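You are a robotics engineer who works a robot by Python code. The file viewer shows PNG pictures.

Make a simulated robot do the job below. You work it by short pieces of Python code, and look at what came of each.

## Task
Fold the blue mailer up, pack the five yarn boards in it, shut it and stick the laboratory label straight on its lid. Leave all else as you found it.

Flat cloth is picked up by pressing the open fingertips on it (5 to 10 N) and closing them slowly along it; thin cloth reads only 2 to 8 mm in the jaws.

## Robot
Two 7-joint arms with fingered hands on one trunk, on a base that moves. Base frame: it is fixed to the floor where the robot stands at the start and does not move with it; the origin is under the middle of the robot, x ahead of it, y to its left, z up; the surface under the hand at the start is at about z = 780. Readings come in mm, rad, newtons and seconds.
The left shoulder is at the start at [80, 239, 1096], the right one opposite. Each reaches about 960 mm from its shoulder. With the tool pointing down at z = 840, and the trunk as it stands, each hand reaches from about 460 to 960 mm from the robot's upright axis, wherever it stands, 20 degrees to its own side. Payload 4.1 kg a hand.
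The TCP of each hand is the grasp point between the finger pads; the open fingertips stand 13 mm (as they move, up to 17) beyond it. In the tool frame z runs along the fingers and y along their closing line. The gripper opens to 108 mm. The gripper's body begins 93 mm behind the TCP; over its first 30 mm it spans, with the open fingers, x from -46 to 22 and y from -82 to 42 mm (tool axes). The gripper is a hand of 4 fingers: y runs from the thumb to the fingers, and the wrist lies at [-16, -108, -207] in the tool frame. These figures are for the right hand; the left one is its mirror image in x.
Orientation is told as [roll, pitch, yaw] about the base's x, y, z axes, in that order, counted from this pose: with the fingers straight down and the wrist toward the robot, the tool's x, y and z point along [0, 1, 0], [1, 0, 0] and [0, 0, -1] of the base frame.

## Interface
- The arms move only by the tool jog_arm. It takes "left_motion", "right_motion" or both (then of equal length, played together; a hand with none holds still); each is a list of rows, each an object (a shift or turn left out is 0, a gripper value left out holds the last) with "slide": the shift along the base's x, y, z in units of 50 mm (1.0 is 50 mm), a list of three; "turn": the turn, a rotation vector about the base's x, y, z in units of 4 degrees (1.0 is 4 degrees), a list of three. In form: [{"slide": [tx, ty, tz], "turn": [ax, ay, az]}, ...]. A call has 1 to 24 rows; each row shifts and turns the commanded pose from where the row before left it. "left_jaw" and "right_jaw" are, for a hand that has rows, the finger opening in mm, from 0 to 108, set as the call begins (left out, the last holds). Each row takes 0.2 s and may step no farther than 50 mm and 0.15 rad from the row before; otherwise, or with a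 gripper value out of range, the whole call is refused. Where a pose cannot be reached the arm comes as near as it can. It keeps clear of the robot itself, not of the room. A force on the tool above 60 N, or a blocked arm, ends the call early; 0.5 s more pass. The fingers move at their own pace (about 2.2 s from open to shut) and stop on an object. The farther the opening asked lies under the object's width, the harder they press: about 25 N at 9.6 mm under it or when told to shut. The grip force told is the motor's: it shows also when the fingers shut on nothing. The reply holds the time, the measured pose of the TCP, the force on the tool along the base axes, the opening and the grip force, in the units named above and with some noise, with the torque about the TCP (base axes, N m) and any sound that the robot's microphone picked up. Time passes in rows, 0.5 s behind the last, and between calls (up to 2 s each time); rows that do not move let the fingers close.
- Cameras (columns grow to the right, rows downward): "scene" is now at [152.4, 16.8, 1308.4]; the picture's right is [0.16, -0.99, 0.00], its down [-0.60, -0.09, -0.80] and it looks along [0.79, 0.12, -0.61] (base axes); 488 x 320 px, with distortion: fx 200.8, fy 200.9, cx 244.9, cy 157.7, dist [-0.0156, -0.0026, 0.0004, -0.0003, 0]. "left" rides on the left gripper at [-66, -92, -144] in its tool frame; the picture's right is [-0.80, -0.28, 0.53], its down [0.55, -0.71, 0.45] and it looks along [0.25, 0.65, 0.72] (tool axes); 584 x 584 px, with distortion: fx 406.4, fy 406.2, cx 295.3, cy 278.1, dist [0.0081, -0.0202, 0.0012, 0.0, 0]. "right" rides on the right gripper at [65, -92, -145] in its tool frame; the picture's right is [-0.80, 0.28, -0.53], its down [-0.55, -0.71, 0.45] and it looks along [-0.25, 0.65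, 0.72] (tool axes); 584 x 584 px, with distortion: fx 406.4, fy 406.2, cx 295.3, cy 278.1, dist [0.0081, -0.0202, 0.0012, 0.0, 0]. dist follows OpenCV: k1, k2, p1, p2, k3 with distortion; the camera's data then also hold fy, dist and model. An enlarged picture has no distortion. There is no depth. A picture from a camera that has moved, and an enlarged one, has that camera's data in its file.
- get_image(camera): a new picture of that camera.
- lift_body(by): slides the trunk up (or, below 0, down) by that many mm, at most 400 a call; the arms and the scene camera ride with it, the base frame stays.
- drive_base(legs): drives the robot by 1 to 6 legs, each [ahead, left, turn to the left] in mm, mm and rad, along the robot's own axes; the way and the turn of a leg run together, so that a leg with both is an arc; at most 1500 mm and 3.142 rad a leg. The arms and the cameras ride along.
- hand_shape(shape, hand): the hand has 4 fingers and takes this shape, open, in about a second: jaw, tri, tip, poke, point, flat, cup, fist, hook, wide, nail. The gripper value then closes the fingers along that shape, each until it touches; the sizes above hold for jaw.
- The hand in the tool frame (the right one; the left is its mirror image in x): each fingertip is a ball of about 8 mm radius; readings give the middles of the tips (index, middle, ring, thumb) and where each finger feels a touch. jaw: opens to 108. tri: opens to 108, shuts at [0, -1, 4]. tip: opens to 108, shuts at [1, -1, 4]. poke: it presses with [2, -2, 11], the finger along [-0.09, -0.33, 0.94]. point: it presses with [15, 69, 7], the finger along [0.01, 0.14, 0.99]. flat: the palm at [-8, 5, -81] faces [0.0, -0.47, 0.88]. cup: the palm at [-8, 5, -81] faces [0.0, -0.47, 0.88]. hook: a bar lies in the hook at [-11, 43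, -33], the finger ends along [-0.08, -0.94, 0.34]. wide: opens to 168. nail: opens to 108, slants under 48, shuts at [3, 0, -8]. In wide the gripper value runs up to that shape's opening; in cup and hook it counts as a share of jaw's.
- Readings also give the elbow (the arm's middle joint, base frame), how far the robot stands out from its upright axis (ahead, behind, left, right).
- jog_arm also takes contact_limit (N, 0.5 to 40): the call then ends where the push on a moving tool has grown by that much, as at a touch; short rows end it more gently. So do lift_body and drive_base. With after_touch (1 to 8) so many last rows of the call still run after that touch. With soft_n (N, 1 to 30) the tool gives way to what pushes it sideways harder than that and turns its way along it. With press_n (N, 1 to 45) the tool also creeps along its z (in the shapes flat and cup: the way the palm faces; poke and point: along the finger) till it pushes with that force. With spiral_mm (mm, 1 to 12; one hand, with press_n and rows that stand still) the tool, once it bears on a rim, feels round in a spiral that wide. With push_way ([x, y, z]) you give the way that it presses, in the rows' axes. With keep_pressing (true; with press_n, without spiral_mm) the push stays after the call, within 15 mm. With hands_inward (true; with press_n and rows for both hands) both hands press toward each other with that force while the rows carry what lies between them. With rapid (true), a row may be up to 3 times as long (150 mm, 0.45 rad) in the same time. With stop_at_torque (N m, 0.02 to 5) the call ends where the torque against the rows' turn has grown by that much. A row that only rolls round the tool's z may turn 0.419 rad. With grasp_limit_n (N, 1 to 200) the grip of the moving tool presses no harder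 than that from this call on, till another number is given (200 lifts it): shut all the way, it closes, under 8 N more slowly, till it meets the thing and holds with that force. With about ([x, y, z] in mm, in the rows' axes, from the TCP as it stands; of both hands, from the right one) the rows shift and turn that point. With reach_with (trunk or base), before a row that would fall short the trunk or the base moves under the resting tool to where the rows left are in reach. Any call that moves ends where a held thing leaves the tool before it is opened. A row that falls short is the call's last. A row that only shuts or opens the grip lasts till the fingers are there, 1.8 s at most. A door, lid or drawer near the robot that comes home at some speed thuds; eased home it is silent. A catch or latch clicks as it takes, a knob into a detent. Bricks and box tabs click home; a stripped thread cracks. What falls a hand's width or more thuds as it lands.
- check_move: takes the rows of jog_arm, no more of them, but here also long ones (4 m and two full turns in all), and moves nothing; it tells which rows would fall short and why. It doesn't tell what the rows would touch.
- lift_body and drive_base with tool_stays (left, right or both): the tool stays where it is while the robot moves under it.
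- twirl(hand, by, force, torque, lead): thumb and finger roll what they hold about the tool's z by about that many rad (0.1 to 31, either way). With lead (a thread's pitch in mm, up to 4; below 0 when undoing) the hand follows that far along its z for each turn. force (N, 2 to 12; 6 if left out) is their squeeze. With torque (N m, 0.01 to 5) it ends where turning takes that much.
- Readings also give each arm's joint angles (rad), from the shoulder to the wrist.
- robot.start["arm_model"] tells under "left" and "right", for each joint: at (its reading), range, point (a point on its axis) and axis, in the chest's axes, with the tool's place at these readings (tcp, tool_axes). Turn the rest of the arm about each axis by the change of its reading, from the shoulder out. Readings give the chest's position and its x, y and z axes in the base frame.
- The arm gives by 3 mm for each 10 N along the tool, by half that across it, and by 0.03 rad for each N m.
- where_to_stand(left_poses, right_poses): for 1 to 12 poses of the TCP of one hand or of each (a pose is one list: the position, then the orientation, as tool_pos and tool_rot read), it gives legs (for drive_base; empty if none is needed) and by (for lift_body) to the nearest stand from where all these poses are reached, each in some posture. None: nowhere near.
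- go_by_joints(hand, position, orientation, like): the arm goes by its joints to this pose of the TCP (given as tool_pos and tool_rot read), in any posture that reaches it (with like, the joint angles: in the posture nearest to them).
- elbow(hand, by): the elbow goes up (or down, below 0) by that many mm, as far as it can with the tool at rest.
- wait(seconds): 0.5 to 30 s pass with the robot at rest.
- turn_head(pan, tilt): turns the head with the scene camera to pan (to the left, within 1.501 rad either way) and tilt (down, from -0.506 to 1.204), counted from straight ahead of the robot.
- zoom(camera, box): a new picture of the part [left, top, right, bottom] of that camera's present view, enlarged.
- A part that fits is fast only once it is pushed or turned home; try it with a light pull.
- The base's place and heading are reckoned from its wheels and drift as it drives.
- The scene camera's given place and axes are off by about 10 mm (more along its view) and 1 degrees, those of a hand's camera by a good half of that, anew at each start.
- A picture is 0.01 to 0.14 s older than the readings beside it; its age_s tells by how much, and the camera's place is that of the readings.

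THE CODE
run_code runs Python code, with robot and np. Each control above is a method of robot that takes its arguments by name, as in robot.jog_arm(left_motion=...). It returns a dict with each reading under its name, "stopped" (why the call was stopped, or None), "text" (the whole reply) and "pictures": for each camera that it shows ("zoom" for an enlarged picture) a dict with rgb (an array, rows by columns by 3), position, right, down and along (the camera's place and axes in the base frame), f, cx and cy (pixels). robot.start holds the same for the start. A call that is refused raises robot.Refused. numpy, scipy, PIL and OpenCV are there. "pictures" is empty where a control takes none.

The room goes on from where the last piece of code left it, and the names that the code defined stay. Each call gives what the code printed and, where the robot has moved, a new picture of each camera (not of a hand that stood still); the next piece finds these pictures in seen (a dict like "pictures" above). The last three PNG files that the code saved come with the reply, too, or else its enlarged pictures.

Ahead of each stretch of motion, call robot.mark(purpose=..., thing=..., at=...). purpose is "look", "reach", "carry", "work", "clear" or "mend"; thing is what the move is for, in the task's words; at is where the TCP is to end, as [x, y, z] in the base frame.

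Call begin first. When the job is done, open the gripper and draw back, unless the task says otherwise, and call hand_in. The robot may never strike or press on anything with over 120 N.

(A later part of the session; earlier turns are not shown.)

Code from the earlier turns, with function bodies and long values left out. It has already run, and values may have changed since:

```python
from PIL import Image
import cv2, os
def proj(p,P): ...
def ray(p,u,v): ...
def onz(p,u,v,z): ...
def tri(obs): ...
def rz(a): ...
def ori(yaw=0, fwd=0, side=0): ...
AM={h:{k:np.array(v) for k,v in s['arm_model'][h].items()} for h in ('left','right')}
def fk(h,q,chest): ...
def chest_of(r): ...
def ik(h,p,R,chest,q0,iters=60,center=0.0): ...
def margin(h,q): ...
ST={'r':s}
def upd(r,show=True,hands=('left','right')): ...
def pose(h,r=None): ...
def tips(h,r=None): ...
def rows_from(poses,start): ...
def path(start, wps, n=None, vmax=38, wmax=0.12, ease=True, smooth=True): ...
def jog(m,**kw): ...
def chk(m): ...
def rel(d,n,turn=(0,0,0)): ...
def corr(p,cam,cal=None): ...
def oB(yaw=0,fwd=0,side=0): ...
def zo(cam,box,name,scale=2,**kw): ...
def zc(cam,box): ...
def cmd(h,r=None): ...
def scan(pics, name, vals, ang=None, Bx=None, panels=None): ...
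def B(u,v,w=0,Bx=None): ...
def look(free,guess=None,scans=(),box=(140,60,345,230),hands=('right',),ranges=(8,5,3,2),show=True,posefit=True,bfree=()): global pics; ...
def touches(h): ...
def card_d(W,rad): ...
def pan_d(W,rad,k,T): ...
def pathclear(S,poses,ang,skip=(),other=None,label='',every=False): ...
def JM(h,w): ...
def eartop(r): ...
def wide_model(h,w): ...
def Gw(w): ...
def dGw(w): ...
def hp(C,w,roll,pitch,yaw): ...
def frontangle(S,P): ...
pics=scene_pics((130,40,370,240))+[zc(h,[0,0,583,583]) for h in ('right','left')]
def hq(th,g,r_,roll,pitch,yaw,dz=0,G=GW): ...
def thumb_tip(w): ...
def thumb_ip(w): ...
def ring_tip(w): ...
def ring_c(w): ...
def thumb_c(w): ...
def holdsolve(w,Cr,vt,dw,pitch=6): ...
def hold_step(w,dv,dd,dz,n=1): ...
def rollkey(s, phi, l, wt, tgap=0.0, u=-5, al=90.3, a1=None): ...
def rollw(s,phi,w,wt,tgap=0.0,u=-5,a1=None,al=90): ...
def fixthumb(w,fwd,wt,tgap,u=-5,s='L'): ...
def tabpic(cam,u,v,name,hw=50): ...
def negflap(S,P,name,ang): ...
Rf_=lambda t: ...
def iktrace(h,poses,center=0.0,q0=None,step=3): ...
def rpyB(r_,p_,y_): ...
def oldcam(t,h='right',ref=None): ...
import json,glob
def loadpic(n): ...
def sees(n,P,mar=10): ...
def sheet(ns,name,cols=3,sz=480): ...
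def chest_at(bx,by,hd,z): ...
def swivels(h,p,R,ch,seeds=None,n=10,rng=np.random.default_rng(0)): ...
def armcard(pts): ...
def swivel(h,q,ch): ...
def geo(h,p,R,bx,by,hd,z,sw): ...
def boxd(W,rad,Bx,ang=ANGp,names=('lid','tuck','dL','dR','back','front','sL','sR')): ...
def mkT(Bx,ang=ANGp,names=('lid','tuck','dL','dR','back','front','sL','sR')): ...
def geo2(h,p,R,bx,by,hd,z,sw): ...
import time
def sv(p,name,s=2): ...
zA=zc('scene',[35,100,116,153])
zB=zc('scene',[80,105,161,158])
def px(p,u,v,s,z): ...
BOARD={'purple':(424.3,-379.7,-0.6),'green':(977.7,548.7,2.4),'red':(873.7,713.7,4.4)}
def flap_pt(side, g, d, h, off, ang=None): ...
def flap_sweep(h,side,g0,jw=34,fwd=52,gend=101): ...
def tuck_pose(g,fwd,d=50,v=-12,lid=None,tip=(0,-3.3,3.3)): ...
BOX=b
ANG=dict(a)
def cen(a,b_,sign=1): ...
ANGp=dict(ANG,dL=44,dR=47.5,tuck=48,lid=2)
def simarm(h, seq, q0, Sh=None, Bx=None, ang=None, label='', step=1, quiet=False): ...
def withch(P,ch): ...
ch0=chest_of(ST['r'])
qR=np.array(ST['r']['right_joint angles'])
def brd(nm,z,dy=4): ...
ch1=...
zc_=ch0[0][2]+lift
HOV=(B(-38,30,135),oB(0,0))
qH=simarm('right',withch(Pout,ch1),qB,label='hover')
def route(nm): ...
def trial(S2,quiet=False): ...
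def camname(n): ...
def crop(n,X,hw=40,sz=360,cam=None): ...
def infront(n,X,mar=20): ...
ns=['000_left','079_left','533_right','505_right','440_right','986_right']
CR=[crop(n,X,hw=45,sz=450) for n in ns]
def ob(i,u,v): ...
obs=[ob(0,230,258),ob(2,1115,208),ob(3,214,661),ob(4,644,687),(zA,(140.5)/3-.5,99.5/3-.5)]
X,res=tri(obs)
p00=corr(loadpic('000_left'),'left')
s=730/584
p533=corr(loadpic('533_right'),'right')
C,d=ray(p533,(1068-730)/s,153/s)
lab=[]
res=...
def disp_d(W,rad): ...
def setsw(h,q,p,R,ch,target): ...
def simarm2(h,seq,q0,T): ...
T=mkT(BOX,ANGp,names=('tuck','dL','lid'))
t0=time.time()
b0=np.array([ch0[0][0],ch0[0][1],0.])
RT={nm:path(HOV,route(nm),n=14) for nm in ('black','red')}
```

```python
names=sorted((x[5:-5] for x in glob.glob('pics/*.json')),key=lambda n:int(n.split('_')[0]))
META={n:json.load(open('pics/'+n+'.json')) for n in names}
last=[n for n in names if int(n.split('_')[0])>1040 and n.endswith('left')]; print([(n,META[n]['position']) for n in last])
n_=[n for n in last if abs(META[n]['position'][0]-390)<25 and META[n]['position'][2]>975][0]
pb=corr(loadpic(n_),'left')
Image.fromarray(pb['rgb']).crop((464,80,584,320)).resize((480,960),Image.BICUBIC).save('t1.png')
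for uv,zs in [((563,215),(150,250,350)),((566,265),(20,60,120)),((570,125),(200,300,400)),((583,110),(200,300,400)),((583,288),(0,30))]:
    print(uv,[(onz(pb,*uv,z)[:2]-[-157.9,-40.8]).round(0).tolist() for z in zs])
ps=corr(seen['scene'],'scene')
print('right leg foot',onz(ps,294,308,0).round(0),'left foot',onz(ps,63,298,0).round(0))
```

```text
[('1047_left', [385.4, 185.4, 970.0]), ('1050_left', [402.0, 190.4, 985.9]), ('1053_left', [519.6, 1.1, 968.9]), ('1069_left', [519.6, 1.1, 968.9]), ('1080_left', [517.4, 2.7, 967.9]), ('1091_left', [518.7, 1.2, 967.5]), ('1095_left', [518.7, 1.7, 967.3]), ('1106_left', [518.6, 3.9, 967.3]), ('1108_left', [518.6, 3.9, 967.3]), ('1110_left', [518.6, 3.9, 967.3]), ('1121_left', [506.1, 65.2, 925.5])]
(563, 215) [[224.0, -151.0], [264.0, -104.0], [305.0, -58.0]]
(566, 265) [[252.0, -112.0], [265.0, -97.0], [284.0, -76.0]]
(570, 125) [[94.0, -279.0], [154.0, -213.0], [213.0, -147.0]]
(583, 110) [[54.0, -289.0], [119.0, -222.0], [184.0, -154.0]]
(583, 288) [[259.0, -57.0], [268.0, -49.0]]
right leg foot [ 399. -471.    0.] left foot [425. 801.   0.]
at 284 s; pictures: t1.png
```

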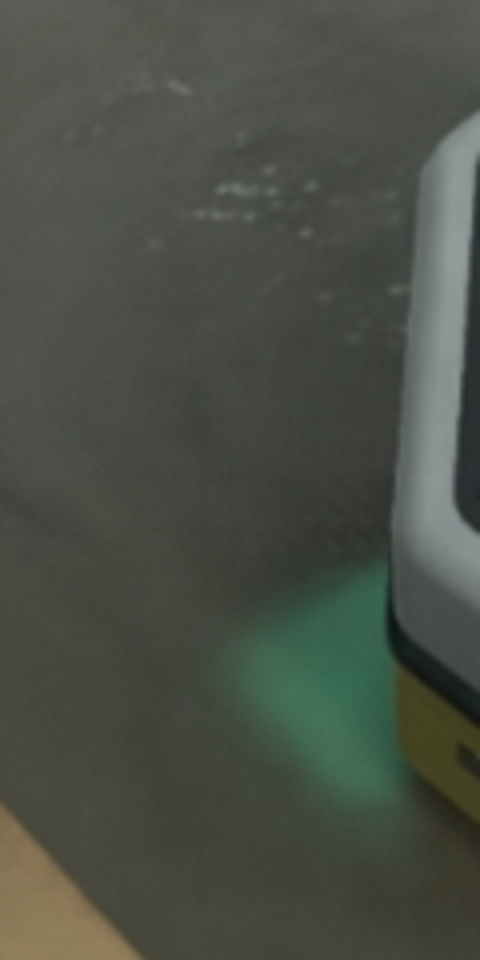

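```python
def brdL(nm,z,dy=-4): x,y,yw=BOARD[nm]; return (np.array([x,y,z])+rz(yw)@np.array([0,dy,0.]),ori(yw,1.0))
qL=np.array(ST['r']['left_joint angles']); pl0=pose('left')
parkL=(np.array([520,30,925.]),ori(-10,10))
P=path(pl0,[(B(25,200,135),oB(-60,45)),parkL],n=10); qLp=simarm('left',withch(P,ch0),qL,label='park')
HL=(B(-38,30,135),oB(0,0))
def routeL(nm):
    w=[(np.array([555,20,925.]),ori(0,0))]
    if nm=='black': w+=[(np.array([760,85,915.]),ori(0,0)),(brdL(nm,860)[0]-[35,5,0],brdL(nm,860)[1]),brdL(nm,820)]
    else: w+=[(np.array([780,140,925.]),ori(0,0)),(brdL(nm,890)[0]-[15,25,0],brdL(nm,860)[1]),brdL(nm,825)]
    return w+[brdL(nm,793)]
Pin=path(HL,[(B(-14,0,105),oB(0,0)),(B(-6,0,22),oB(0,0))],n=6)
T=mkT(BOX,ANGp,names=('tuck','dL','lid'))
for Q in [(165,by,hd,z) for by in (-200,-130,-60) for hd in (-10,-25) for z in (1220,1290)]:
    ch=chest_at(*Q); Rr_=rz(Q[2]); s=(Rr_@(parkL[0]-ch0[0])+ch[0],Rr_@parkL[1])
    o=[]; q=qLp
    for nm in ('black','yellow'):
        P=path(s,routeL(nm)[1:],n=12); q,w=simarm2('left',withch(P,ch),q,T); o.append((nm,w,np.round(swivel('left',q,ch)[:2]).tolist()))
        P=path(P[-1],routeL(nm)[::-1][1:]+[HL],n=14)+Pin; q,w=simarm2('left',withch(P,ch),q,T); o.append(('box',w['marg'],w['err'],np.round(swivel('left',q,ch)[:2]).tolist()))
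        P=Pin[::-1]+[HL]+path(HL,routeL(nm)[:1],n=5); q,w=simarm2('left',withch(P,ch),q,T); s=P[-1]
    print(Q,o)
```

```text
park q [ 0.51  0.89 -0.31  2.45  0.68 -1.65  0.82] sw [ 49. 348.] elb [223. 287. 899.] {'card': (158, 0), 'box': (180, 0), 'table': (60, 0), 'hcard': (163, 0), 'hbox': (-9, 0), 'hdisp': (177, 0), 'wall': (420, 0), 'marg': (6, 9), 'err': (0, 9)}
(165, -200, -10, 1220) [('black', {'card': 88, 'box': 158, 'marg': 0.07, 'err': 0}, [47.0, 669.0]), ('box', 0.03, 58, [-24.0, 371.0]), ('yellow', {'card': 125, 'box': 8, 'marg': 0.03, 'err': 45}, [-37.0, 698.0]), ('box', 0.03, 59, [-24.0, 371.0])]
(165, -200, -10, 1290) [('black', {'card': 115, 'box': 158, 'marg': 0.08, 'err': 0}, [44.0, 696.0]), ('box', 0.03, 35, [-32.0, 416.0]), ('yellow', {'card': 109, 'box': 103, 'marg': 0.03, 'err': 22}, [-71.0, 724.0]), ('box', 0.03, 199, [-112.0, 280.0])]
(165, -200, -25, 1220) [('black', {'card': 164, 'box': 48, 'marg': 0.03, 'err': 4}, [14.0, 633.0]), ('box', 0.03, 241, [162.0, 247.0]), ('yellow', {'card': 157, 'box': 144, 'marg': 0.03, 'err': 38}, [-120.0, 676.0]), ('box', 0.03, 241, [162.0, 247.0])]
(165, -200, -25, 1290) [('black', {'card': 133, 'box': 106, 'marg': 0.03, 'err': 0}, [25.0, 661.0]), ('box', 0.03, 130, [-114.0, 360.0]), ('yellow', {'card': 147, 'box': 115, 'marg': 0.03, 'err': 25}, [-113.0, 702.0]), ('box', 0.03, 130, [-114.0, 360.0])]
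(165, -130, -10, 1220) [('black', {'card': 46, 'box': 156, 'marg': 0.08, 'err': 0}, [47.0, 657.0]), ('box', 0.03, 40, [-18.0, 417.0]), ('yellow', {'card': 104, 'box': 89, 'marg': 0.03, 'err': 30}, [-17.0, 671.0]), ('box', 0.03, 40, [-18.0, 417.0])]
(165, -130, -10, 1290) [('black', {'card': 79, 'box': 156, 'marg': 0.08, 'err': 0}, [45.0, 685.0]), ('box', 0.03, 16, [-27.0, 457.0]), ('yellow', {'card': 85, 'box': 131, 'marg': 0.03, 'err': 7}, [-12.0, 698.0]), ('box', 0.03, 15, [-27.0, 457.0])]
(165, -130, -25, 1220) [('black', {'card': 71, 'box': 97, 'marg': 0.03, 'err': 0}, [17.0, 617.0]), ('box', 0.03, 158, [-116.0, 271.0]), ('yellow', {'card': 157, 'box': 88, 'marg': 0.03, 'err': 59}, [-110.0, 643.0]), ('box', 0.03, 158, [-116.0, 271.0])]
(165, -130, -25, 1290) [('black', {'card': 67, 'box': 157, 'marg': 0.03, 'err': 0}, [46.0, 646.0]), ('box', 0.03, 55, [-30.0, 415.0]), ('yellow', {'card': 106, 'box': 101, 'marg': 0.03, 'err': 47}, [-10.0, 670.0]), ('box', 0.03, 55, [-30.0, 415.0])]
(165, -60, -10, 1220) [('black', {'card': 8, 'box': 155, 'marg': 0.08, 'err': 0}, [47.0, 653.0]), ('box', 0.03, 14, [-10.0, 468.0]), ('yellow', {'card': 79, 'box': 126, 'marg': 0.03, 'err': 7}, [-9.0, 650.0]), ('box', 0.03, 16, [-10.0, 468.0])]
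(165, -60, -10, 1290) [('black', {'card': 43, 'box': 155, 'marg': 0.08, 'err': 0}, [45.0, 681.0]), ('box', 0.03, 0, [-11.0, 504.0]), ('yellow', {'card': 19, 'box': 162, 'marg': 0.06, 'err': 0}, [19.0, 679.0]), ('box', 0.03, 0, [-16.0, 504.0])]
(165, -60, -25, 1220) [('black', {'card': -6, 'box': 157, 'marg': 0.03, 'err': 0}, [36.0, 609.0]), ('box', 0.03, 52, [-18.0, 422.0]), ('yellow', {'card': 121, 'box': 60, 'marg': 0.03, 'err': 46}, [-20.0, 615.0]), ('box', 0.03, 55, [-18.0, 422.0])]
(165, -60, -25, 1290) [('black', {'card': 16, 'box': 159, 'marg': 0.04, 'err': 0}, [51.0, 638.0]), ('box', 0.03, 27, [-24.0, 462.0]), ('yellow', {'card': 80, 'box': 138, 'marg': 0.03, 'err': 21}, [-3.0, 645.0]), ('box', 0.03, 30, [-24.0, 462.0])]
at 284 s; pictures: none, as the robot has not moved
```

```python
def ride(pR,chA,chB):
    M=chB[1]@chA[1].T; return (M@(pR[0]-chA[0])+chB[0],M@pR[1])
def rideseq(pR,A,Bb,n=10):
    A=np.array(A,float); Bb=np.array(Bb,float); cA=chest_at(*A)
    return [ride(pR,cA,chest_at(*(A+(Bb-A)*t)))+(chest_at(*(A+(Bb-A)*t)),) for t in np.linspace(0,1,n)]
ZT=1330; lift=ZT-ch0[0][2]; S1=(ch0[0][0],ch0[0][1],0,ZT); ch1=chest_at(*S1)
TOP=(B(-50,20,325),oB(0,0))
def updown(w): return [(B(-6,0,w),oB(0,0)),(B(-20,0,112),oB(0,0)),TOP]
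def pickpath(nm,s,n=16):
    g=brd(nm,793); h1=(g[0]+[-25 if nm=='black' else -10,-5,110],g[1])
    return path(s,[h1,brd(nm,830),g],n=n)
def fulltrial(by,hD,hs_,quiet=False):
    p0,R0=cmd('right')
    P=path((p0,R0),[(B(-15,-16,240),oB(0,72))],n=5); q=simarm('right',withch(P,ch0),qR,quiet=True)
    s=(P[-1][0]+[0,0,lift],P[-1][1])
    P=path(s,[(np.array([450,-350,960.]),ori(0,20)),brd('purple',835),brd('purple',793)],n=20); q=simarm('right',withch(P,ch1),q,label='purple')
    P=path(P[-1],[brd('purple',885),(B(-20,-10,115),oB(0,0)),(B(-6,0,13),oB(0,0))],n=16); q=simarm('right',withch(P,ch1),q,label=' box')
    P=path(P[-1],updown(13)[1:],n=8); q=simarm('right',withch(P,ch1),q,label=' up')
    cur=S1; s=TOP; D_=(165,by,hD,ZT); lp=(parkL[0]+[0,0,lift],parkL[1])
    for k,(nm,hd) in enumerate(hs_):
        Pk=(165,by,hd,ZT); seq=rideseq(s,cur,Pk); q=simarm('right',seq,q,label='ride'); ch=seq[-1][2]
        P=pickpath(nm,seq[-1][:2]); q=simarm('right',withch(P,ch),q,label=nm.upper())
        c=ride(TOP,chest_at(*D_),ch); P=pickpath(nm,c)[::-1]+[c]; q=simarm('right',withch(P,ch),q,label=' lift')
        seq=rideseq(c,Pk,D_); q=simarm('right',seq,q,label=' ride',quiet=True); ch=seq[-1][2]
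        P=path(TOP,updown(21+8*k)[::-1][1:],n=8); q=simarm('right',withch(P,ch),q,label=' drop'); q=simarm('right',withch(P[::-1]+[TOP],ch),q,quiet=True)
        cur=D_; s=TOP
fulltrial(380,-20,[('black',20),('yellow',25),('green',38),('red',55)])
```

```text
purple q [ 0.55  0.8  -1.54  2.   -0.11 -1.27  1.75] sw [ 77. 438.] elb [ 225. -702. 1094.] {'card': (684, 0), 'box': (190, 19), 'table': (179, 19), 'hcard': (617, 0), 'hbox': (26, 17), 'hdisp': (639, 0), 'wall': (494, 0), 'marg': (16, 7), 'err': (0, 19)}
 box q [ 0.83  0.39 -1.49  1.49  0.2  -1.14  1.58] sw [ 70. 581.] elb [ 332. -541. 1093.] {'card': (572, 15), 'box': (99, 15), 'table': (174, 15), 'hcard': (516, 15), 'hbox': (16, 15), 'hdisp': (475, 14), 'wall': (440, 15), 'marg': (25, 3), 'err': (0, 15)}
 up q [ 1.16  0.52 -1.17  2.14  0.66 -1.78  1.57] sw [ 70. 440.] elb [ 403. -556. 1227.] {'card': (577, 0), 'box': (124, 0), 'table': (200, 0), 'hcard': (520, 0), 'hbox': (14, 0), 'hdisp': (476, 0), 'wall': (443, 0), 'marg': (23, 7), 'err': (0, 7)}
ride q [ 1.16  0.52 -1.17  2.14  0.66 -1.78  1.57] sw [ 70. 440.] elb [ 692.  220. 1227.] {'card': (166, 9), 'box': (105, 5), 'table': (385, 0), 'hcard': (50, 9), 'hbox': (41, 1), 'hdisp': (243, 6), 'wall': (324, 9), 'marg': (23, 9), 'err': (0, 9)}
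BLACK q [ 0.62  0.85 -1.03  1.06  0.49 -0.66  1.21] sw [ 80. 667.] elb [ 605.   20. 1132.] {'card': (175, 0), 'box': (79, 13), 'table': (170, 15), 'hcard': (54, 0), 'hbox': (270, 11), 'hdisp': (95, 15), 'wall': (6, 15), 'marg': (21, 2), 'err': (0, 15)}
 lift q [ 0.71  1.75 -0.96  2.21  1.32 -0.63  0.43] sw [107. 440.] elb [ 507. -147. 1405.] {'card': (258, 0), 'box': (79, 3), 'table': (170, 0), 'hcard': (255, 8), 'hbox': (263, 15), 'hdisp': (95, 0), 'wall': (6, 2), 'marg': (31, 16), 'err': (0, 16)}
 drop q [ 0.47  1.15 -1.12  1.61  0.83 -0.37  0.42] sw [ 99. 582.] elb [ 171. -226. 1186.] {'card': (573, 7), 'box': (106, 7), 'table': (182, 7), 'hcard': (517, 7), 'hbox': (15, 6), 'hdisp': (475, 7), 'wall': (440, 7), 'marg': (33, 0), 'err': (0, 7)}
ride q [ 0.73  1.75 -0.98  2.21  1.31 -0.62  0.43] sw [107. 440.] elb [ 552. -114. 1407.] {'card': (331, 9), 'box': (199, 4), 'table': (486, 0), 'hcard': (235, 9), 'hbox': (28, 1), 'hdisp': (242, 9), 'wall': (183, 9), 'marg': (30, 0), 'err': (0, 9)}
YELLOW q [ 0.64  0.78 -1.1   1.22  0.34 -0.88  1.46] sw [ 77. 638.] elb [ 636.   86. 1120.] {'card': (154, 15), 'box': (122, 9), 'table': (170, 15), 'hcard': (193, 11), 'hbox': (325, 0), 'hdisp': (58, 15), 'wall': (31, 13), 'marg': (33, 0), 'err': (0, 15)}
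 lift q [ 0.73  1.75 -0.99  2.21  1.31 -0.62  0.43] sw [107. 440.] elb [ 552. -114. 1407.] {'card': (154, 0), 'box': (122, 6), 'table': (170, 0), 'hcard': (193, 8), 'hbox': (316, 16), 'hdisp': (58, 1), 'wall': (31, 0), 'marg': (30, 16), 'err': (0, 16)}
 drop q [ 0.49  1.17 -1.14  1.62  0.83 -0.37  0.45] sw [100. 577.] elb [ 171. -229. 1194.] {'card': (574, 7), 'box': (114, 7), 'table': (190, 7), 'hcard': (518, 7), 'hbox': (15, 6), 'hdisp': (475, 7), 'wall': (440, 7), 'marg': (33, 0), 'err': (0, 7)}
ride q [ 0.76  1.75 -1.01  2.21  1.31 -0.62  0.43] sw [107. 440.] elb [ 653.  -14. 1409.] {'card': (283, 9), 'box': (199, 3), 'table': (486, 0), 'hcard': (195, 9), 'hbox': (28, 1), 'hdisp': (242, 7), 'wall': (171, 9), 'marg': (30, 0), 'err': (0, 9)}
GREEN q [ 0.76  0.65 -1.17  1.07  0.37 -0.97  1.59] sw [ 74. 663.] elb [ 692.  266. 1119.] {'card': (61, 15), 'box': (248, 5), 'table': (170, 15), 'hcard': (181, 11), 'hbox': (459, 0), 'hdisp': (143, 15), 'wall': (35, 15), 'marg': (33, 0), 'err': (0, 15)}
 lift q [ 0.75  1.75 -1.    2.21  1.31 -0.62  0.43] sw [107. 440.] elb [ 653.  -14. 1408.] {'card': (61, 0), 'box': (246, 11), 'table': (170, 0), 'hcard': (181, 4), 'hbox': (447, 16), 'hdisp': (143, 0), 'wall': (35, 2), 'marg': (30, 16), 'err': (0, 16)}
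 drop q [ 0.5   1.19 -1.15  1.64  0.82 -0.37  0.47] sw [101. 573.] elb [ 170. -232. 1201.] {'card': (575, 7), 'box': (122, 6), 'table': (198, 7), 'hcard': (518, 7), 'hbox': (15, 6), 'hdisp': (475, 7), 'wall': (440, 7), 'marg': (33, 0), 'err': (0, 7)}
ride q [ 0.77  1.76 -1.03  2.21  1.31 -0.61  0.44] sw [107. 440.] elb [ 747.  146. 1410.] {'card': (272, 9), 'box': (201, 2), 'table': (486, 0), 'hcard': (178, 9), 'hbox': (34, 1), 'hdisp': (242, 6), 'wall': (171, 7), 'marg': (30, 0), 'err': (0, 9)}
RED q [ 0.69  0.75 -1.19  1.31  0.36 -1.22  1.89] sw [ 78. 623.] elb [ 718.  379. 1121.] {'card': (46, 15), 'box': (374, 3), 'table': (170, 15), 'hcard': (79, 12), 'hbox': (606, 0), 'hdisp': (194, 15), 'wall': (139, 15), 'marg': (31, 0), 'err': (0, 15)}
 lift q [ 0.78  1.76 -1.04  2.21  1.31 -0.61  0.44] sw [107. 440.] elb [ 747.  146. 1410.] {'card': (46, 0), 'box': (373, 12), 'table': (170, 0), 'hcard': (79, 3), 'hbox': (600, 16), 'hdisp': (194, 0), 'wall': (139, 2), 'marg': (30, 16), 'err': (0, 16)}
 drop q [ 0.52  1.21 -1.17  1.66  0.82 -0.37  0.49] sw [102. 568.] elb [ 171. -235. 1209.] {'card': (576, 7), 'box': (120, 7), 'table': (206, 7), 'hcard': (519, 7), 'hbox': (16, 6), 'hdisp': (475, 7), 'wall': (440, 7), 'marg': (33, 0), 'err': (0, 7)}
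at 284 s; pictures: none, as the robot has not moved
```

```python
for relp,yw,fw in [((500,440,970),-25,35),((540,400,980),-35,40),((480,470,990),-10,30)]:
    pk=(np.array([relp[0]+ch0[0][0],relp[1]+ch0[0][1],relp[2]],float),ori(yw,fw))
    P=path(pl0,[(B(30,195,132),oB(-66,50)),pk],n=12); ql=simarm('left',withch(P,ch0),qL,label='park',Sh=JM('left',34))
    s=(pk[0]+[0,0,lift],pk[1]); seq=rideseq(s,S1,(165,350,20,ZT)); seq+=rideseq(seq[-1][:2],(165,350,20,ZT),(165,350,-25,ZT)); seq+=rideseq(seq[-1][:2],(165,350,-25,ZT),(165,350,60,ZT))
    simarm('left',seq,ql,label='  ride',Sh=JM('left',34))
fulltrial(350,-25,[('black',20),('yellow',25),('green',42),('red',62)])
```

```text
park q [-0.23  1.01  0.57  2.35  1.37 -0.9  -0.01] sw [ 53. 399.] elb [-12. 344. 902.] {'card': (147, 2), 'box': (176, 0), 'table': (53, 0), 'hcard': (151, 2), 'hbox': (-9, 0), 'hdisp': (168, 0), 'wall': (423, 0), 'marg': (16, 11), 'err': (0, 11)}
  ride q [-0.23  1.    0.56  2.35  1.37 -0.9  -0.01] sw [ 53. 399.] elb [-316.  656. 1141.] {'card': (151, 20), 'box': (547, 0), 'table': (299, 18), 'hcard': (138, 14), 'hbox': (358, 0), 'hdisp': (367, 19), 'wall': (230, 20), 'marg': (16, 0), 'err': (0, 29)}
park q [-0.06  1.    0.45  2.25  1.53 -0.87 -0.2 ] sw [ 51. 430.] elb [ 40. 343. 895.] {'card': (146, 3), 'box': (174, 0), 'table': (52, 0), 'hcard': (150, 3), 'hbox': (-9, 0), 'hdisp': (166, 0), 'wall': (422, 0), 'marg': (26, 10), 'err': (0, 11)}
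  ride q [-0.06  1.    0.45  2.25  1.53 -0.87 -0.2 ] sw [ 51. 430.] elb [-288.  701. 1135.] {'card': (118, 19), 'box': (511, 0), 'table': (293, 21), 'hcard': (147, 13), 'hbox': (325, 0), 'hdisp': (357, 20), 'wall': (212, 19), 'marg': (26, 0), 'err': (0, 29)}
park q [-0.25  1.03  0.62  2.45  1.08 -1.06  0.34] sw [ 51. 364.] elb [-19. 348. 911.] {'card': (148, 1), 'box': (178, 0), 'table': (54, 0), 'hcard': (151, 11), 'hbox': (-9, 0), 'hdisp': (169, 0), 'wall': (424, 0), 'marg': (7, 11), 'err': (0, 11)}
  ride q [-0.25  1.02  0.61  2.45  1.07 -1.06  0.34] sw [ 51. 364.] elb [-323.  652. 1150.] {'card': (175, 20), 'box': (573, 0), 'table': (308, 18), 'hcard': (161, 14), 'hbox': (399, 0), 'hdisp': (401, 20), 'wall': (235, 20), 'marg': (7, 29), 'err': (0, 29)}
purple q [ 0.55  0.8  -1.54  2.   -0.11 -1.27  1.75] sw [ 77. 438.] elb [ 225. -702. 1094.] {'card': (684, 0), 'box': (190, 19), 'table': (179, 19), 'hcard': (617, 0), 'hbox': (26, 17), 'hdisp': (639, 0), 'wall': (494, 0), 'marg': (16, 7), 'err': (0, 19)}
 box q [ 0.83  0.39 -1.49  1.49  0.2  -1.14  1.58] sw [ 70. 581.] elb [ 332. -541. 1093.] {'card': (572, 15), 'box': (99, 15), 'table': (174, 15), 'hcard': (516, 15), 'hbox': (16, 15), 'hdisp': (475, 14), 'wall': (440, 15), 'marg': (25, 3), 'err': (0, 15)}
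 up q [ 1.16  0.52 -1.17  2.14  0.66 -1.78  1.57] sw [ 70. 440.] elb [ 403. -556. 1227.] {'card': (577, 0), 'box': (124, 0), 'table': (200, 0), 'hcard': (520, 0), 'hbox': (14, 0), 'hdisp': (476, 0), 'wall': (443, 0), 'marg': (23, 7), 'err': (0, 7)}
ride q [ 1.16  0.52 -1.17  2.14  0.66 -1.78  1.57] sw [ 70. 440.] elb [ 692.  190. 1227.] {'card': (173, 9), 'box': (106, 5), 'table': (385, 0), 'hcard': (50, 9), 'hbox': (40, 1), 'hdisp': (243, 7), 'wall': (324, 9), 'marg': (23, 9), 'err': (0, 9)}
BLACK q [ 0.64  0.82 -1.05  1.07  0.46 -0.7   1.25] sw [ 78. 666.] elb [ 610.    4. 1129.] {'card': (182, 0), 'box': (65, 13), 'table': (170, 15), 'hcard': (54, 0), 'hbox': (270, 11), 'hdisp': (95, 15), 'wall': (6, 15), 'marg': (23, 2), 'err': (0, 15)}
 lift q [ 0.82  1.58 -0.98  2.24  1.21 -0.77  0.52] sw [ 98. 431.] elb [ 553. -153. 1366.] {'card': (266, 0), 'box': (65, 3), 'table': (170, 0), 'hcard': (220, 16), 'hbox': (265, 7), 'hdisp': (95, 0), 'wall': (6, 2), 'marg': (28, 16), 'err': (0, 16)}
 drop q [ 0.54  1.04 -1.14  1.62  0.76 -0.46  0.45] sw [ 92. 576.] elb [ 159. -243. 1163.] {'card': (573, 7), 'box': (106, 7), 'table': (182, 7), 'hcard': (517, 7), 'hbox': (15, 6), 'hdisp': (475, 7), 'wall': (440, 7), 'marg': (31, 0), 'err': (0, 7)}
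ride q [ 0.83  1.58 -0.99  2.24  1.21 -0.76  0.52] sw [ 99. 430.] elb [ 596. -117. 1368.] {'card': (305, 9), 'box': (201, 4), 'table': (486, 0), 'hcard': (204, 9), 'hbox': (28, 1), 'hdisp': (242, 8), 'wall': (197, 9), 'marg': (28, 9), 'err': (0, 9)}
YELLOW q [ 0.68  0.73 -1.12  1.19  0.34 -0.9   1.47] sw [ 75. 643.] elb [ 642.   79. 1117.] {'card': (158, 15), 'box': (114, 9), 'table': (170, 15), 'hcard': (191, 7), 'hbox': (352, 0), 'hdisp': (58, 15), 'wall': (31, 13), 'marg': (31, 0), 'err': (0, 15)}
 lift q [ 0.83  1.58 -1.    2.24  1.21 -0.76  0.52] sw [ 99. 430.] elb [ 596. -117. 1369.] {'card': (158, 0), 'box': (114, 6), 'table': (170, 0), 'hcard': (191, 8), 'hbox': (347, 16), 'hdisp': (58, 1), 'wall': (31, 0), 'marg': (28, 16), 'err': (0, 16)}
 drop q [ 0.56  1.06 -1.15  1.64  0.76 -0.47  0.47] sw [ 93. 571.] elb [ 158. -247. 1170.] {'card': (574, 7), 'box': (114, 7), 'table': (190, 7), 'hcard': (518, 7), 'hbox': (15, 6), 'hdisp': (475, 7), 'wall': (440, 7), 'marg': (31, 0), 'err': (0, 7)}
ride q [ 0.84  1.58 -1.01  2.24  1.21 -0.75  0.52] sw [ 99. 430.] elb [ 713.   30. 1371.] {'card': (261, 9), 'box': (201, 3), 'table': (486, 0), 'hcard': (166, 9), 'hbox': (29, 1), 'hdisp': (242, 6), 'wall': (196, 7), 'marg': (28, 9), 'err': (0, 9)}
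GREEN q [ 0.75  0.68 -1.16  1.07  0.38 -0.99  1.63] sw [ 75. 663.] elb [ 702.  261. 1122.] {'card': (70, 15), 'box': (264, 6), 'table': (170, 15), 'hcard': (173, 0), 'hbox': (513, 0), 'hdisp': (143, 15), 'wall': (35, 15), 'marg': (30, 0), 'err': (0, 15)}
 lift q [ 0.84  1.58 -1.01  2.24  1.21 -0.75  0.52] sw [ 99. 430.] elb [ 713.   30. 1370.] {'card': (70, 0), 'box': (263, 9), 'table': (170, 0), 'hcard': (166, 16), 'hbox': (508, 16), 'hdisp': (143, 0), 'wall': (35, 2), 'marg': (28, 16), 'err': (0, 16)}
 drop q [ 0.57  1.07 -1.16  1.66  0.76 -0.47  0.48] sw [ 93. 567.] elb [ 157. -250. 1176.] {'card': (575, 7), 'box': (122, 6), 'table': (198, 7), 'hcard': (518, 7), 'hbox': (15, 6), 'hdisp': (475, 7), 'wall': (440, 7), 'marg': (30, 0), 'err': (0, 7)}
ride q [ 0.86  1.59 -1.03  2.24  1.21 -0.75  0.53] sw [100. 430.] elb [ 790.  237. 1372.] {'card': (243, 9), 'box': (200, 2), 'table': (486, 0), 'hcard': (94, 9), 'hbox': (39, 1), 'hdisp': (242, 5), 'wall': (196, 6), 'marg': (28, 9), 'err': (0, 9)}
RED q [ 0.64  0.85 -1.16  1.33  0.39 -1.23  1.94] sw [ 82. 620.] elb [ 731.  381. 1131.] {'card': (60, 15), 'box': (393, 15), 'table': (170, 15), 'hcard': (79, 13), 'hbox': (672, 3), 'hdisp': (201, 15), 'wall': (139, 15), 'marg': (28, 0), 'err': (0, 15)}
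 lift q [ 0.86  1.59 -1.04  2.24  1.21 -0.75  0.53] sw [100. 430.] elb [ 789.  237. 1373.] {'card': (60, 0), 'box': (393, 0), 'table': (170, 0), 'hcard': (79, 2), 'hbox': (670, 16), 'hdisp': (201, 0), 'wall': (139, 2), 'marg': (28, 16), 'err': (0, 16)}
 drop q [ 0.58  1.09 -1.18  1.68  0.76 -0.47  0.5 ] sw [ 94. 562.] elb [ 157. -253. 1184.] {'card': (576, 7), 'box': (120, 7), 'table': (206, 7), 'hcard': (519, 7), 'hbox': (16, 6), 'hdisp': (475, 7), 'wall': (440, 7), 'marg': (30, 0), 'err': (0, 7)}
at 284 s; pictures: none, as the robot has not moved
```

```python
pk=(np.array([540+ch0[0][0],400+ch0[0][1],980.]),ori(-35,40))
sl=cmd('left'); sr=cmd('right'); pr0,Rr0=pose('right')
PL=path(sl,[(B(30,195,132),oB(-66,50)),pk],n=12)
PR=[(pr0+[0,0,0],Rr0),(pr0+[-1,0,5],Rr0),(pr0+[-5,0,10],Rr0)]+path((pr0+[-5,0,10],Rr0),[(B(-8,-14,243),oB(-3,76)),(np.array([495,-285,975.]),ori(0,42))],n=9)
_=pathclear(JM('right',72),PR,ANGp,label='R'); q=simarm('right',withch(PR,ch0),qR,label='R')
m={'left_motion':rows_from(PL,sl),'right_motion':rows_from(PR,sr)}
rr=chk(m)
assert 'fall short' not in rr['text']
robot.mark(purpose='clear',thing='flaps of the blue mailer',at=PR[-1][0].tolist())
r=jog(m,right_jaw=70)
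robot.mark(purpose='reach',thing='purple yarn board',at=brd('purple',793)[0].tolist())
r=upd(robot.lift_body(by=float(round(ZT-r['chest position'][2]))))
print(r['right_fingertips'],r['right_joint angles'],r['chest position'])
```

```text
R [(0, -1.6, 'index', 'tuck'), (1, -4.4, 'index', 'tuck'), (2, -5.0, 'index', 'tuck'), (3, 8.1, 'index', 'tuck'), (4, 31.0, 'index', 'tuck'), (5, 46.4, 'index', 'tuck'), (6, 60.7, 'index', 'tuck'), (7, 74.6, 'index', 'tuck'), (8, 87.8, 'index', 'tuck'), (9, 93.8, 'thumb', 'front'), (10, 86.7, 'thumb', 'front'), (11, 82.7, 'thumb', 'front')]
R q [ 0.91  0.54 -1.19  2.46 -0.37 -1.98  1.3 ] sw [ 59. 285.] elb [ 352. -590.  903.] {'card': (570, 0), 'box': (48, 0), 'table': (63, 11), 'hcard': (512, 0), 'hbox': (-4, 2), 'hdisp': (476, 0), 'wall': (439, 0), 'marg': (3, 10), 'err': (0, 11)}
every row is in reach
left fingertips at the last pose, as now bent (base frame): [[517.0, 151.0, 993.0], [528.0, 167.0, 993.0], [535.0, 182.0, 996.0], [491.0, 183.0, 962.0]]
right fingertips at the last pose, as now bent (base frame): [[499.0, -278.0, 972.0], [500.0, -295.0, 973.0], [496.0, -314.0, 976.0], [488.0, -286.0, 964.0]]
t 288.1 stopped: None
  left pos [504.7, 171.0, 980.7] rpy [  0.2 -39.9 -35. ] F [0.2, 0.1, 0.1] T [0.03, -0.02, 0.02] w 34.0 g 0.1
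  right pos [494.7, -286.2, 975.6] rpy [ -0.7 -41.8   0.5] F [-0.3, 0.9, 0.4] T [0.02, 0.0, 0.03] w 70.5 g 0.1
  > left joints allow a turn about the tool's z of: [3.316, -2.443]
  > right joints allow a turn about the tool's z of: [0.873, -0.349]
t 291.6 stopped: None
  left pos [505.5, 171.3, 1216.9] rpy [  0.1 -39.9 -35. ] F [-0.4, -0.3, -0.3] T [0.0, -0.01, 0.0] w 34.0 g 0.1
  right pos [495.3, -286.3, 1211.0] rpy [ -0.7 -41.7   0.5] F [0.3, 0.0, 0.1] T [0.01, -0.01, -0.02] w 70.5 g 0.0
[[8.5, 42.0, 3.6], [-9.9, 41.9, 4.4], [-28.0, 43.7, 0.0], [-6.1, -43.1, 3.0]] [0.723, 0.379, -1.011, 2.44, -0.504, -1.897, 1.005] [-36.8, -223.8, 1329.2]
at 292 s; pictures: scene, right, left
```

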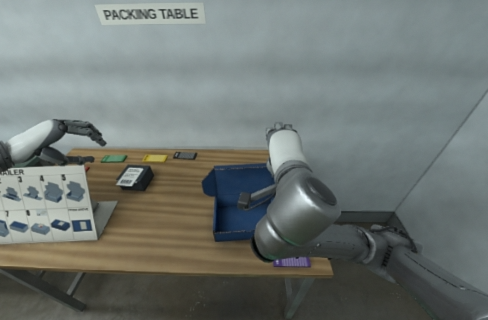

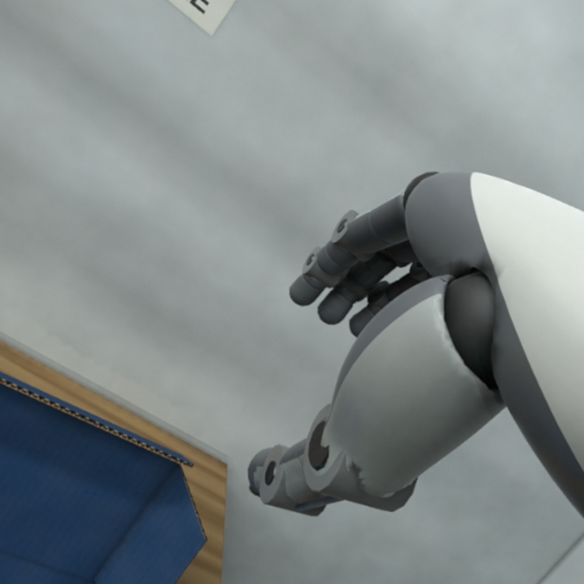

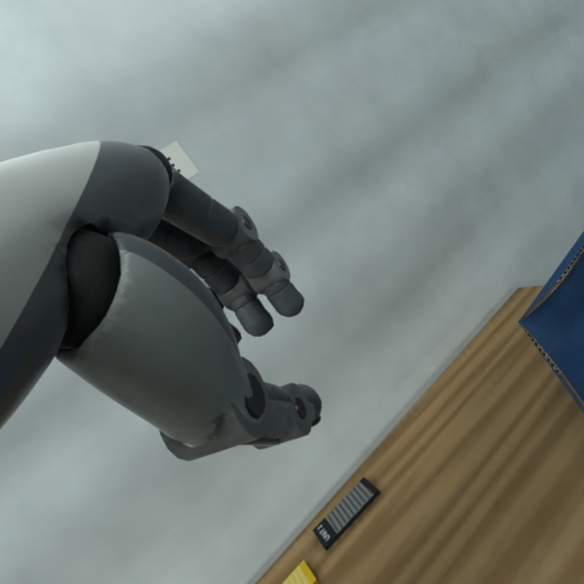

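```python
ch1=chest_of(ST['r']); qR=np.array(ST['r']['right_joint angles']); s=cmd('right')
print(swivel('right',qR,ch1))
P=path(s,[(np.array([458,-335,1020.]),ori(0,18)),brd('purple',828)],n=13,vmax=45)
q=simarm('right',withch(P,ch1),qR,label='purple')
m={'right_motion':rows_from(P,s)}; rr=chk(m)
assert 'fall short' not in rr['text']
r=jog(m); print(r['right_joint angles'],swivel('right',np.array(r['right_joint angles']),chest_of(r)))
def bcorners(x,y,yw,z=788.): return np.array([[x,y,z]])+np.array([[27.1,64.6,0],[27.1,-64.6,0],[-27.1,-64.6,0],[-27.1,64.6,0]])@rz(yw).T
def drawb(p,bd,name,z=788.,s=1.5):
    im=cv2.resize(np.asarray(p['rgb']).astype(np.uint8),None,fx=s,fy=s,interpolation=cv2.INTER_CUBIC); C=bcorners(*bd,z=z)
    for i in range(4):
        uv=proj(p,np.linspace(C[i],C[(i+1)%4],8))
        for a_,b_ in zip(uv[:-1],uv[1:]): cv2.line(im,tuple(((a_+.5)*s*8-4).astype(int)),tuple(((b_+.5)*s*8-4).astype(int)),(0,255,255),1,cv2.LINE_AA,3)
    Image.fromarray(im).save(name)
ph=zc('right',[0,0,583,583]); drawb(ph,BOARD['purple'],'t1.png')
```

```text
(np.float64(43.3360534503848), np.float64(283.251393272423), np.float64(325.5121228991947))
purple q [ 0.17  0.61 -1.    2.08 -0.15 -1.35  1.2 ] sw [ 46. 414.] elb [ 112. -661. 1009.] {'card': (751, 0), 'box': (212, 12), 'table': (213, 12), 'hcard': (670, 0), 'hbox': (23, 10), 'hdisp': (648, 6), 'wall': (544, 0), 'marg': (7, 1), 'err': (0, 12)}
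every row is in reach
right fingertips at the last pose, as now bent (base frame): [[466.0, -367.0, 826.0], [466.0, -386.0, 826.0], [466.0, -404.0, 830.0], [381.0, -380.0, 825.0]]
t 294.5 stopped: None
  left pos [503.9, 170.3, 1218.8] rpy [  0.2 -39.9 -35. ] F [0.2, 0.0, -0.8] T [0.02, 0.01, 0.01] w 34.0 g 0.2
  right pos [423.1, -374.8, 828.2] rpy [ 0.  -1.3 -0.7] F [-0.1, 0.8, -0.1] T [-0.02, 0.02, 0.0] w 70.5 g 0.0
  > right joints allow a turn about the tool's z of: [1.222, -5.585]
[0.009, 0.428, -0.794, 2.068, -0.222, -1.335, 0.927] (np.float64(28.605224022745666), np.float64(413.1969916392589), np.float64(293.3339136716761))
at 295 s; pictures: scene, right, t1.png
```

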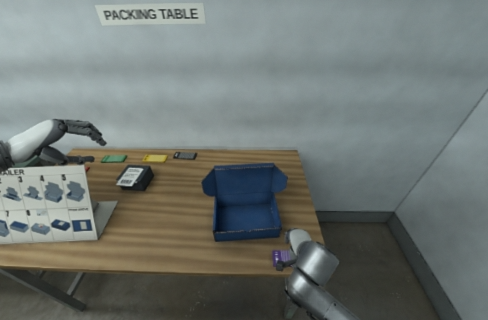

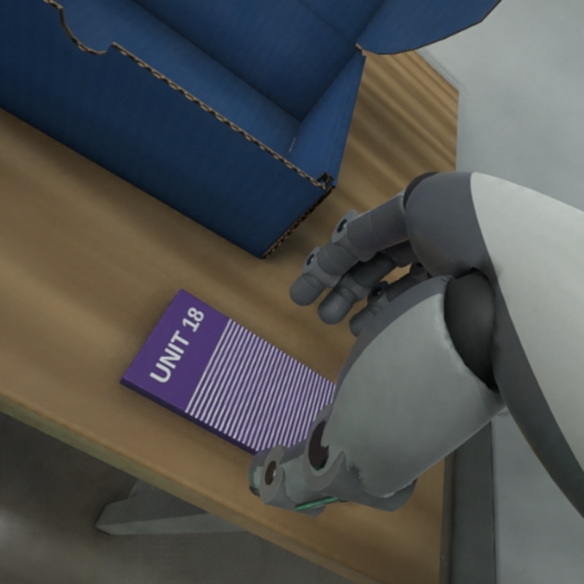

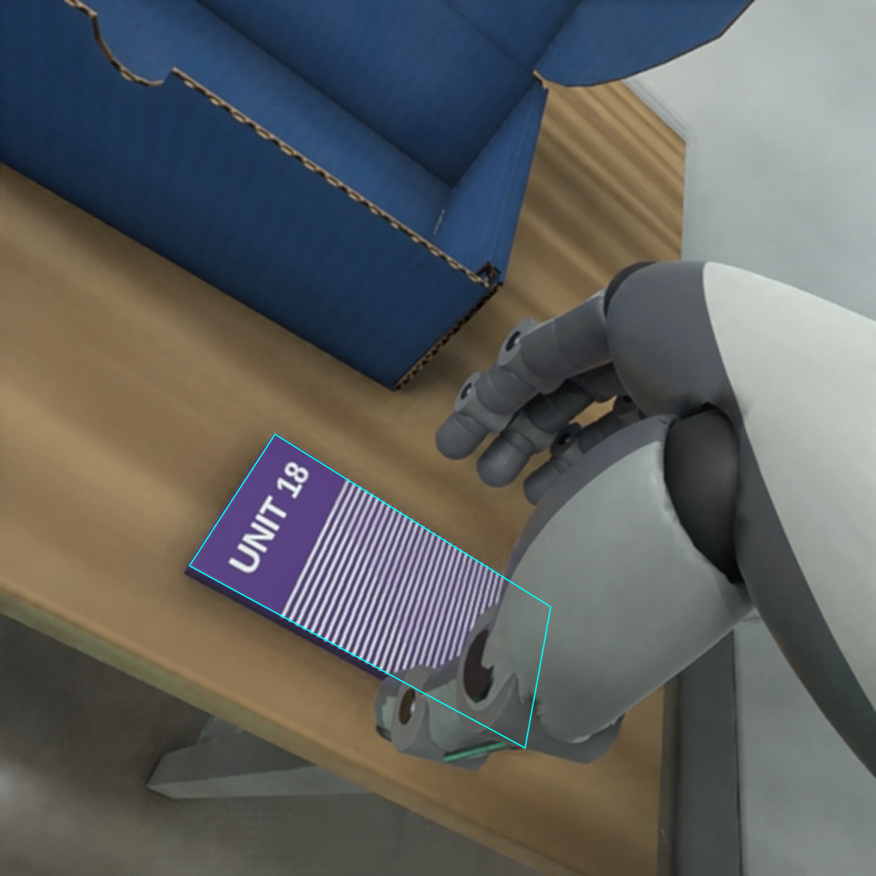

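```python
s=cmd('right'); g=brd('purple',792.3)
P=path(s,[g],n=5)
r=jog({'right_motion':rows_from(P,s)}); touches('right')
r=jog({'right_motion':rel([0,0,0],3)},right_jaw=42)
print(tips('right').round(1).tolist())
```

```text
t 295.8 stopped: None
  left pos [503.8, 170.4, 1219.0] rpy [  0.2 -39.9 -35. ] F [-0.5, 0.1, -0.1] T [0.0, -0.01, 0.02] w 34.0 g 0.0
  right pos [423.4, -375.6, 793.6] rpy [ 0.  -1.3 -0.7] F [-0.3, 0.5, 1.2] T [-0.02, 0.1, -0.02] w 70.5 g 0.0
  > right_touch: [-, -, -, [-1.4, -48.1, 11.8]]
  > right joints allow a turn about the tool's z of: [1.222, -5.585]
  touches(box) right [None, None, None, [-213.6, -142.5, -1.6]]
t 297.7 stopped: None
  left pos [503.8, 170.4, 1218.9] rpy [  0.2 -39.9 -35. ] F [0.0, 0.4, -0.1] T [0.01, -0.01, -0.03] w 34.0 g 0.1
  right pos [426.5, -377.1, 793.1] rpy [-0.2 -1.3 -0.7] F [0.5, 0.7, 3.1] T [-0.08, -0.09, -0.01] w 47.5 g 11.6
  > left_mean force: [0.11, -0.03, -0.07]
  > right_mean force: [-0.63, 0.13, 2.92]
  > right_touch: [[7.8, 25.1, 6.4], [-10.1, 24.9, 5.8], [-28.0, 25.3, 7.0], [-2.4, -29.9, 4.1]]
  > right joints allow a turn about the tool's z of: [1.222, -5.585]
[[456.4, -369.5, 789.3], [457.2, -387.1, 789.6], [453.8, -405.5, 793.2], [391.2, -380.1, 788.6]]
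at 298 s; pictures: scene, right
```

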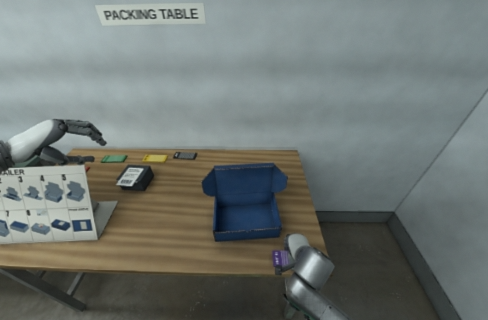

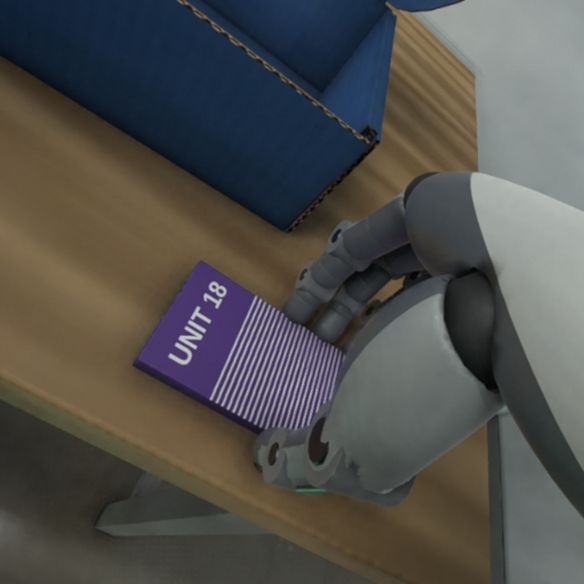

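```python
ANG=dict(ANG,dL=43,dR=47,tuck=48)
a,b=look(['lid','tuck','dL','dR'],box=(180,150,318,240),hands=('right',),show=False)
zo('scene',[180,150,318,240],'z2.png',ang=a,Bx=b)
BOX=b; ANG=a; ANGp=dict(a)
s=cmd('right'); qR=np.array(ST['r']['right_joint angles']); ch=chest_of(ST['r'])
P=[(s[0]+[0,0,4],s[1]),(s[0]+[0,0,12],s[1])]+path((s[0]+[0,0,12],s[1]),[(s[0]+[0,5,85],s[1]),(B(-45,-45,122),oB(0,1)),(B(-8,4,100),oB(0,1)),(B(-5,4,30),oB(0,1))],n=15)+[(B(-5,4,20),oB(0,1)),(B(-5,4,14.5),oB(0,1))]
def withboard(h,w=50):
    S=dict(JM(h,w)); S['board']=np.array([[x,y,8,5] for x in np.linspace(-66,56,7) for y in (-24,0,22)],float)*[1 if h=='right' else -1,1,1,1]; return S
res=pathclear(withboard('right'),P,ANG,skip=('floor',),label='carry'); simarm('right',withch(P,ch),qR,label='arm')
m={'right_motion':rows_from(P,s)}; rr=chk(m)
```

```text
fit c [ 576.5 -216.4] yaw 4.57 {} {'lid': 3.9, 'tuck': 48.0, 'dL': 46.4, 'dR': 45.5} inl floor:25/54 back:3/6 lid:2/8 feL:0/24 beL:1/42 sL:15/25 iL:93/125 dL:116/116 beR:4/14 sR:35/46 iR:67/117 dR:164/179 feR:5/7 front:65/101
carry [(0, 2.7, 'board', 'table'), (1, 10.7, 'board', 'table'), (2, 26.4, 'index', 'front'), (3, 31.2, 'index', 'front'), (4, 37.9, 'index', 'front'), (5, 36.6, 'index', 'front'), (6, 28.9, 'index', 'front'), (7, 26.3, 'board', 'front'), (8, 28.6, 'board', 'rR'), (9, 31.2, 'board', 'rR'), (10, 31.7, 'board', 'rR'), (11, 37.9, 'thumb', 'front'), (12, 40.0, 'middle', 'lid'), (13, 34.8, 'middle', 'lid'), (14, 26.9, 'thumb', 'front'), (15, 23.7, 'thumb', 'front'), (16, 18.9, 'board', 'table'), (17, 8.9, 'board', 'table'), (18, 3.4, 'board', 'table')]
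arm q [ 0.44  0.1  -0.87  1.41 -0.13 -1.18  0.98] sw [ 24. 583.] elb [ 215. -468.  991.] {'card': (568, 18), 'box': (99, 18), 'table': (170, 18), 'hcard': (512, 18), 'hbox': (17, 18), 'hdisp': (470, 15), 'wall': (441, 18), 'marg': (34, 5), 'err': (0, 18)}
every row is in reach
right fingertips at the last pose, as now bent (base frame): [[599.0, -201.0, 794.0], [601.0, -219.0, 794.0], [600.0, -237.0, 798.0], [535.0, -218.0, 794.0]]
at 298 s; pictures: scene, z2.png
```

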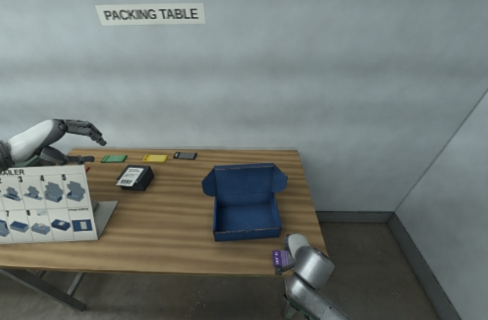

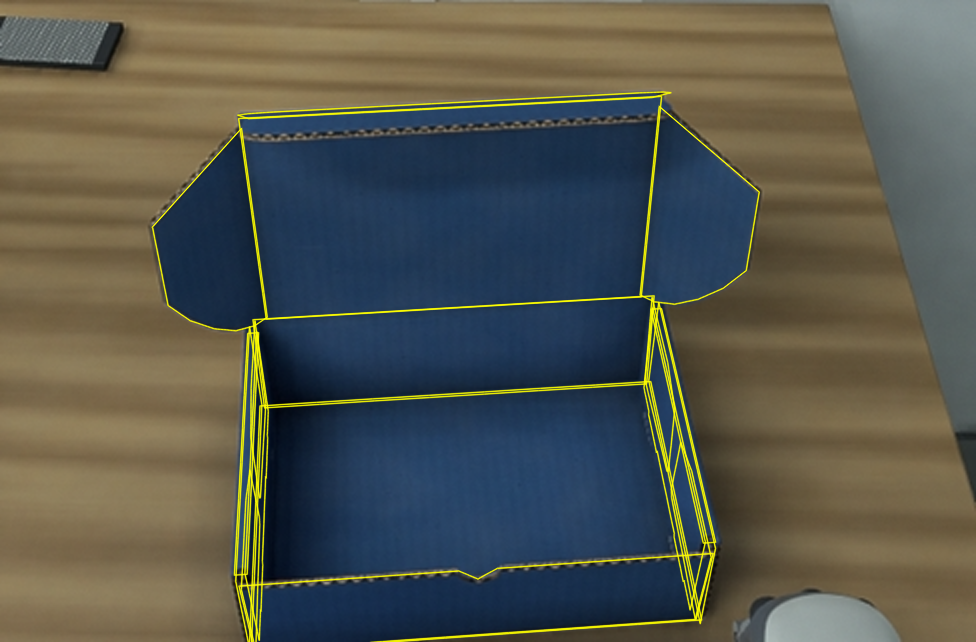

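```python
ANG['tuck']=float(scan(pics,'tuck',np.arange(40,80,1.0),ang=ANG,panels=['tuck'])); print(ANG['tuck']); ANGp=dict(ANG)
res=pathclear(withboard('right'),P[10:],ANG,skip=('floor',),label='carry')
robot.mark(purpose='carry',thing='purple yarn board',at=P[-1][0].tolist())
r=jog(m); touches('right'); print(r['right_joint angles'],swivel('right',np.array(r['right_joint angles']),chest_of(r)))
```

```text
58.0
carry [(0, 31.7, 'board', 'rR'), (1, 37.9, 'thumb', 'front'), (2, 40.0, 'middle', 'lid'), (3, 34.8, 'middle', 'lid'), (4, 26.9, 'thumb', 'front'), (5, 23.7, 'thumb', 'front'), (6, 18.9, 'board', 'table'), (7, 8.9, 'board', 'table'), (8, 3.4, 'board', 'table')]
t 299.7 stopped: stopped in row 8 (right hand): the held thing left the tool; the commanded pose is now the measured one
  left pos [503.9, 170.4, 1219.5] rpy [  0.1 -40.1 -35. ] F [-0.3, -0.7, -0.2] T [0.02, 0.02, 0.01] w 34.0 g 0.0
  right pos [432.0, -362.9, 886.4] rpy [ 0.  -0.9  0.2] F [-0.3, -0.1, -0.2] T [0.0, -0.03, -0.01] w 40.2 g 0.0
  > right joints allow a turn about the tool's z of: [1.047, -5.585]
  > stopped in row 8 (right hand): the held thing left the tool; the commanded pose is now the measured one
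  touches(box) right []
[0.091, 0.405, -0.782, 2.185, -0.159, -1.52, 0.88] (np.float64(27.572026996205114), np.float64(382.82039723310714), np.float64(303.2526515327356))
at 300 s; pictures: scene, right
```

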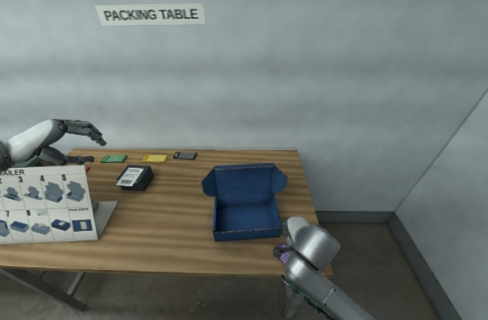

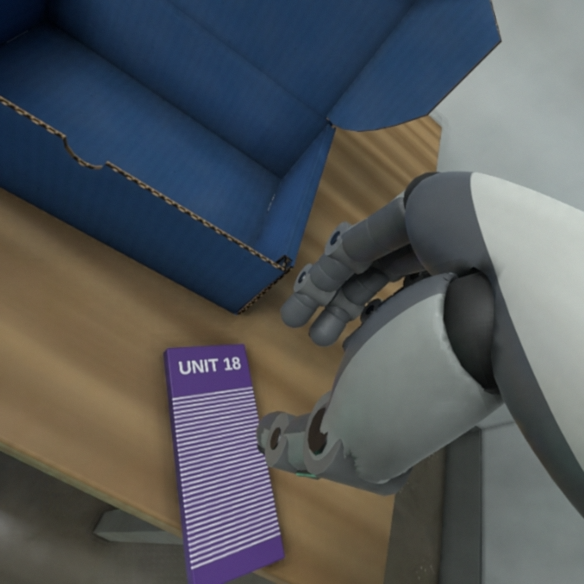

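```python
ph=zc('right',[0,0,583,583])
Cn=[onz(ph,u,v,788) for u,v in [(166,349),(245,344),(283,559),(191,583)]]; print(np.round(Cn,1).tolist())
zq=zc('right',[120,320,383,583]); sv(zq,'t1.png',1.5)
print('edge',[onz(ph,u,v,780).round(0).tolist() for u,v in [(0,443),(100,493),(170,532),(300,590)]])
```

```text
[[451.5, -316.3, 788.0], [484.5, -361.9, 788.0], [376.6, -436.8, 788.0], [350.0, -388.6, 788.0]]
edge [[371.0, -272.0, 780.0], [369.0, -327.0, 780.0], [367.0, -370.0, 780.0], [367.0, -458.0, 780.0]]
at 300 s; pictures: t1.png
```

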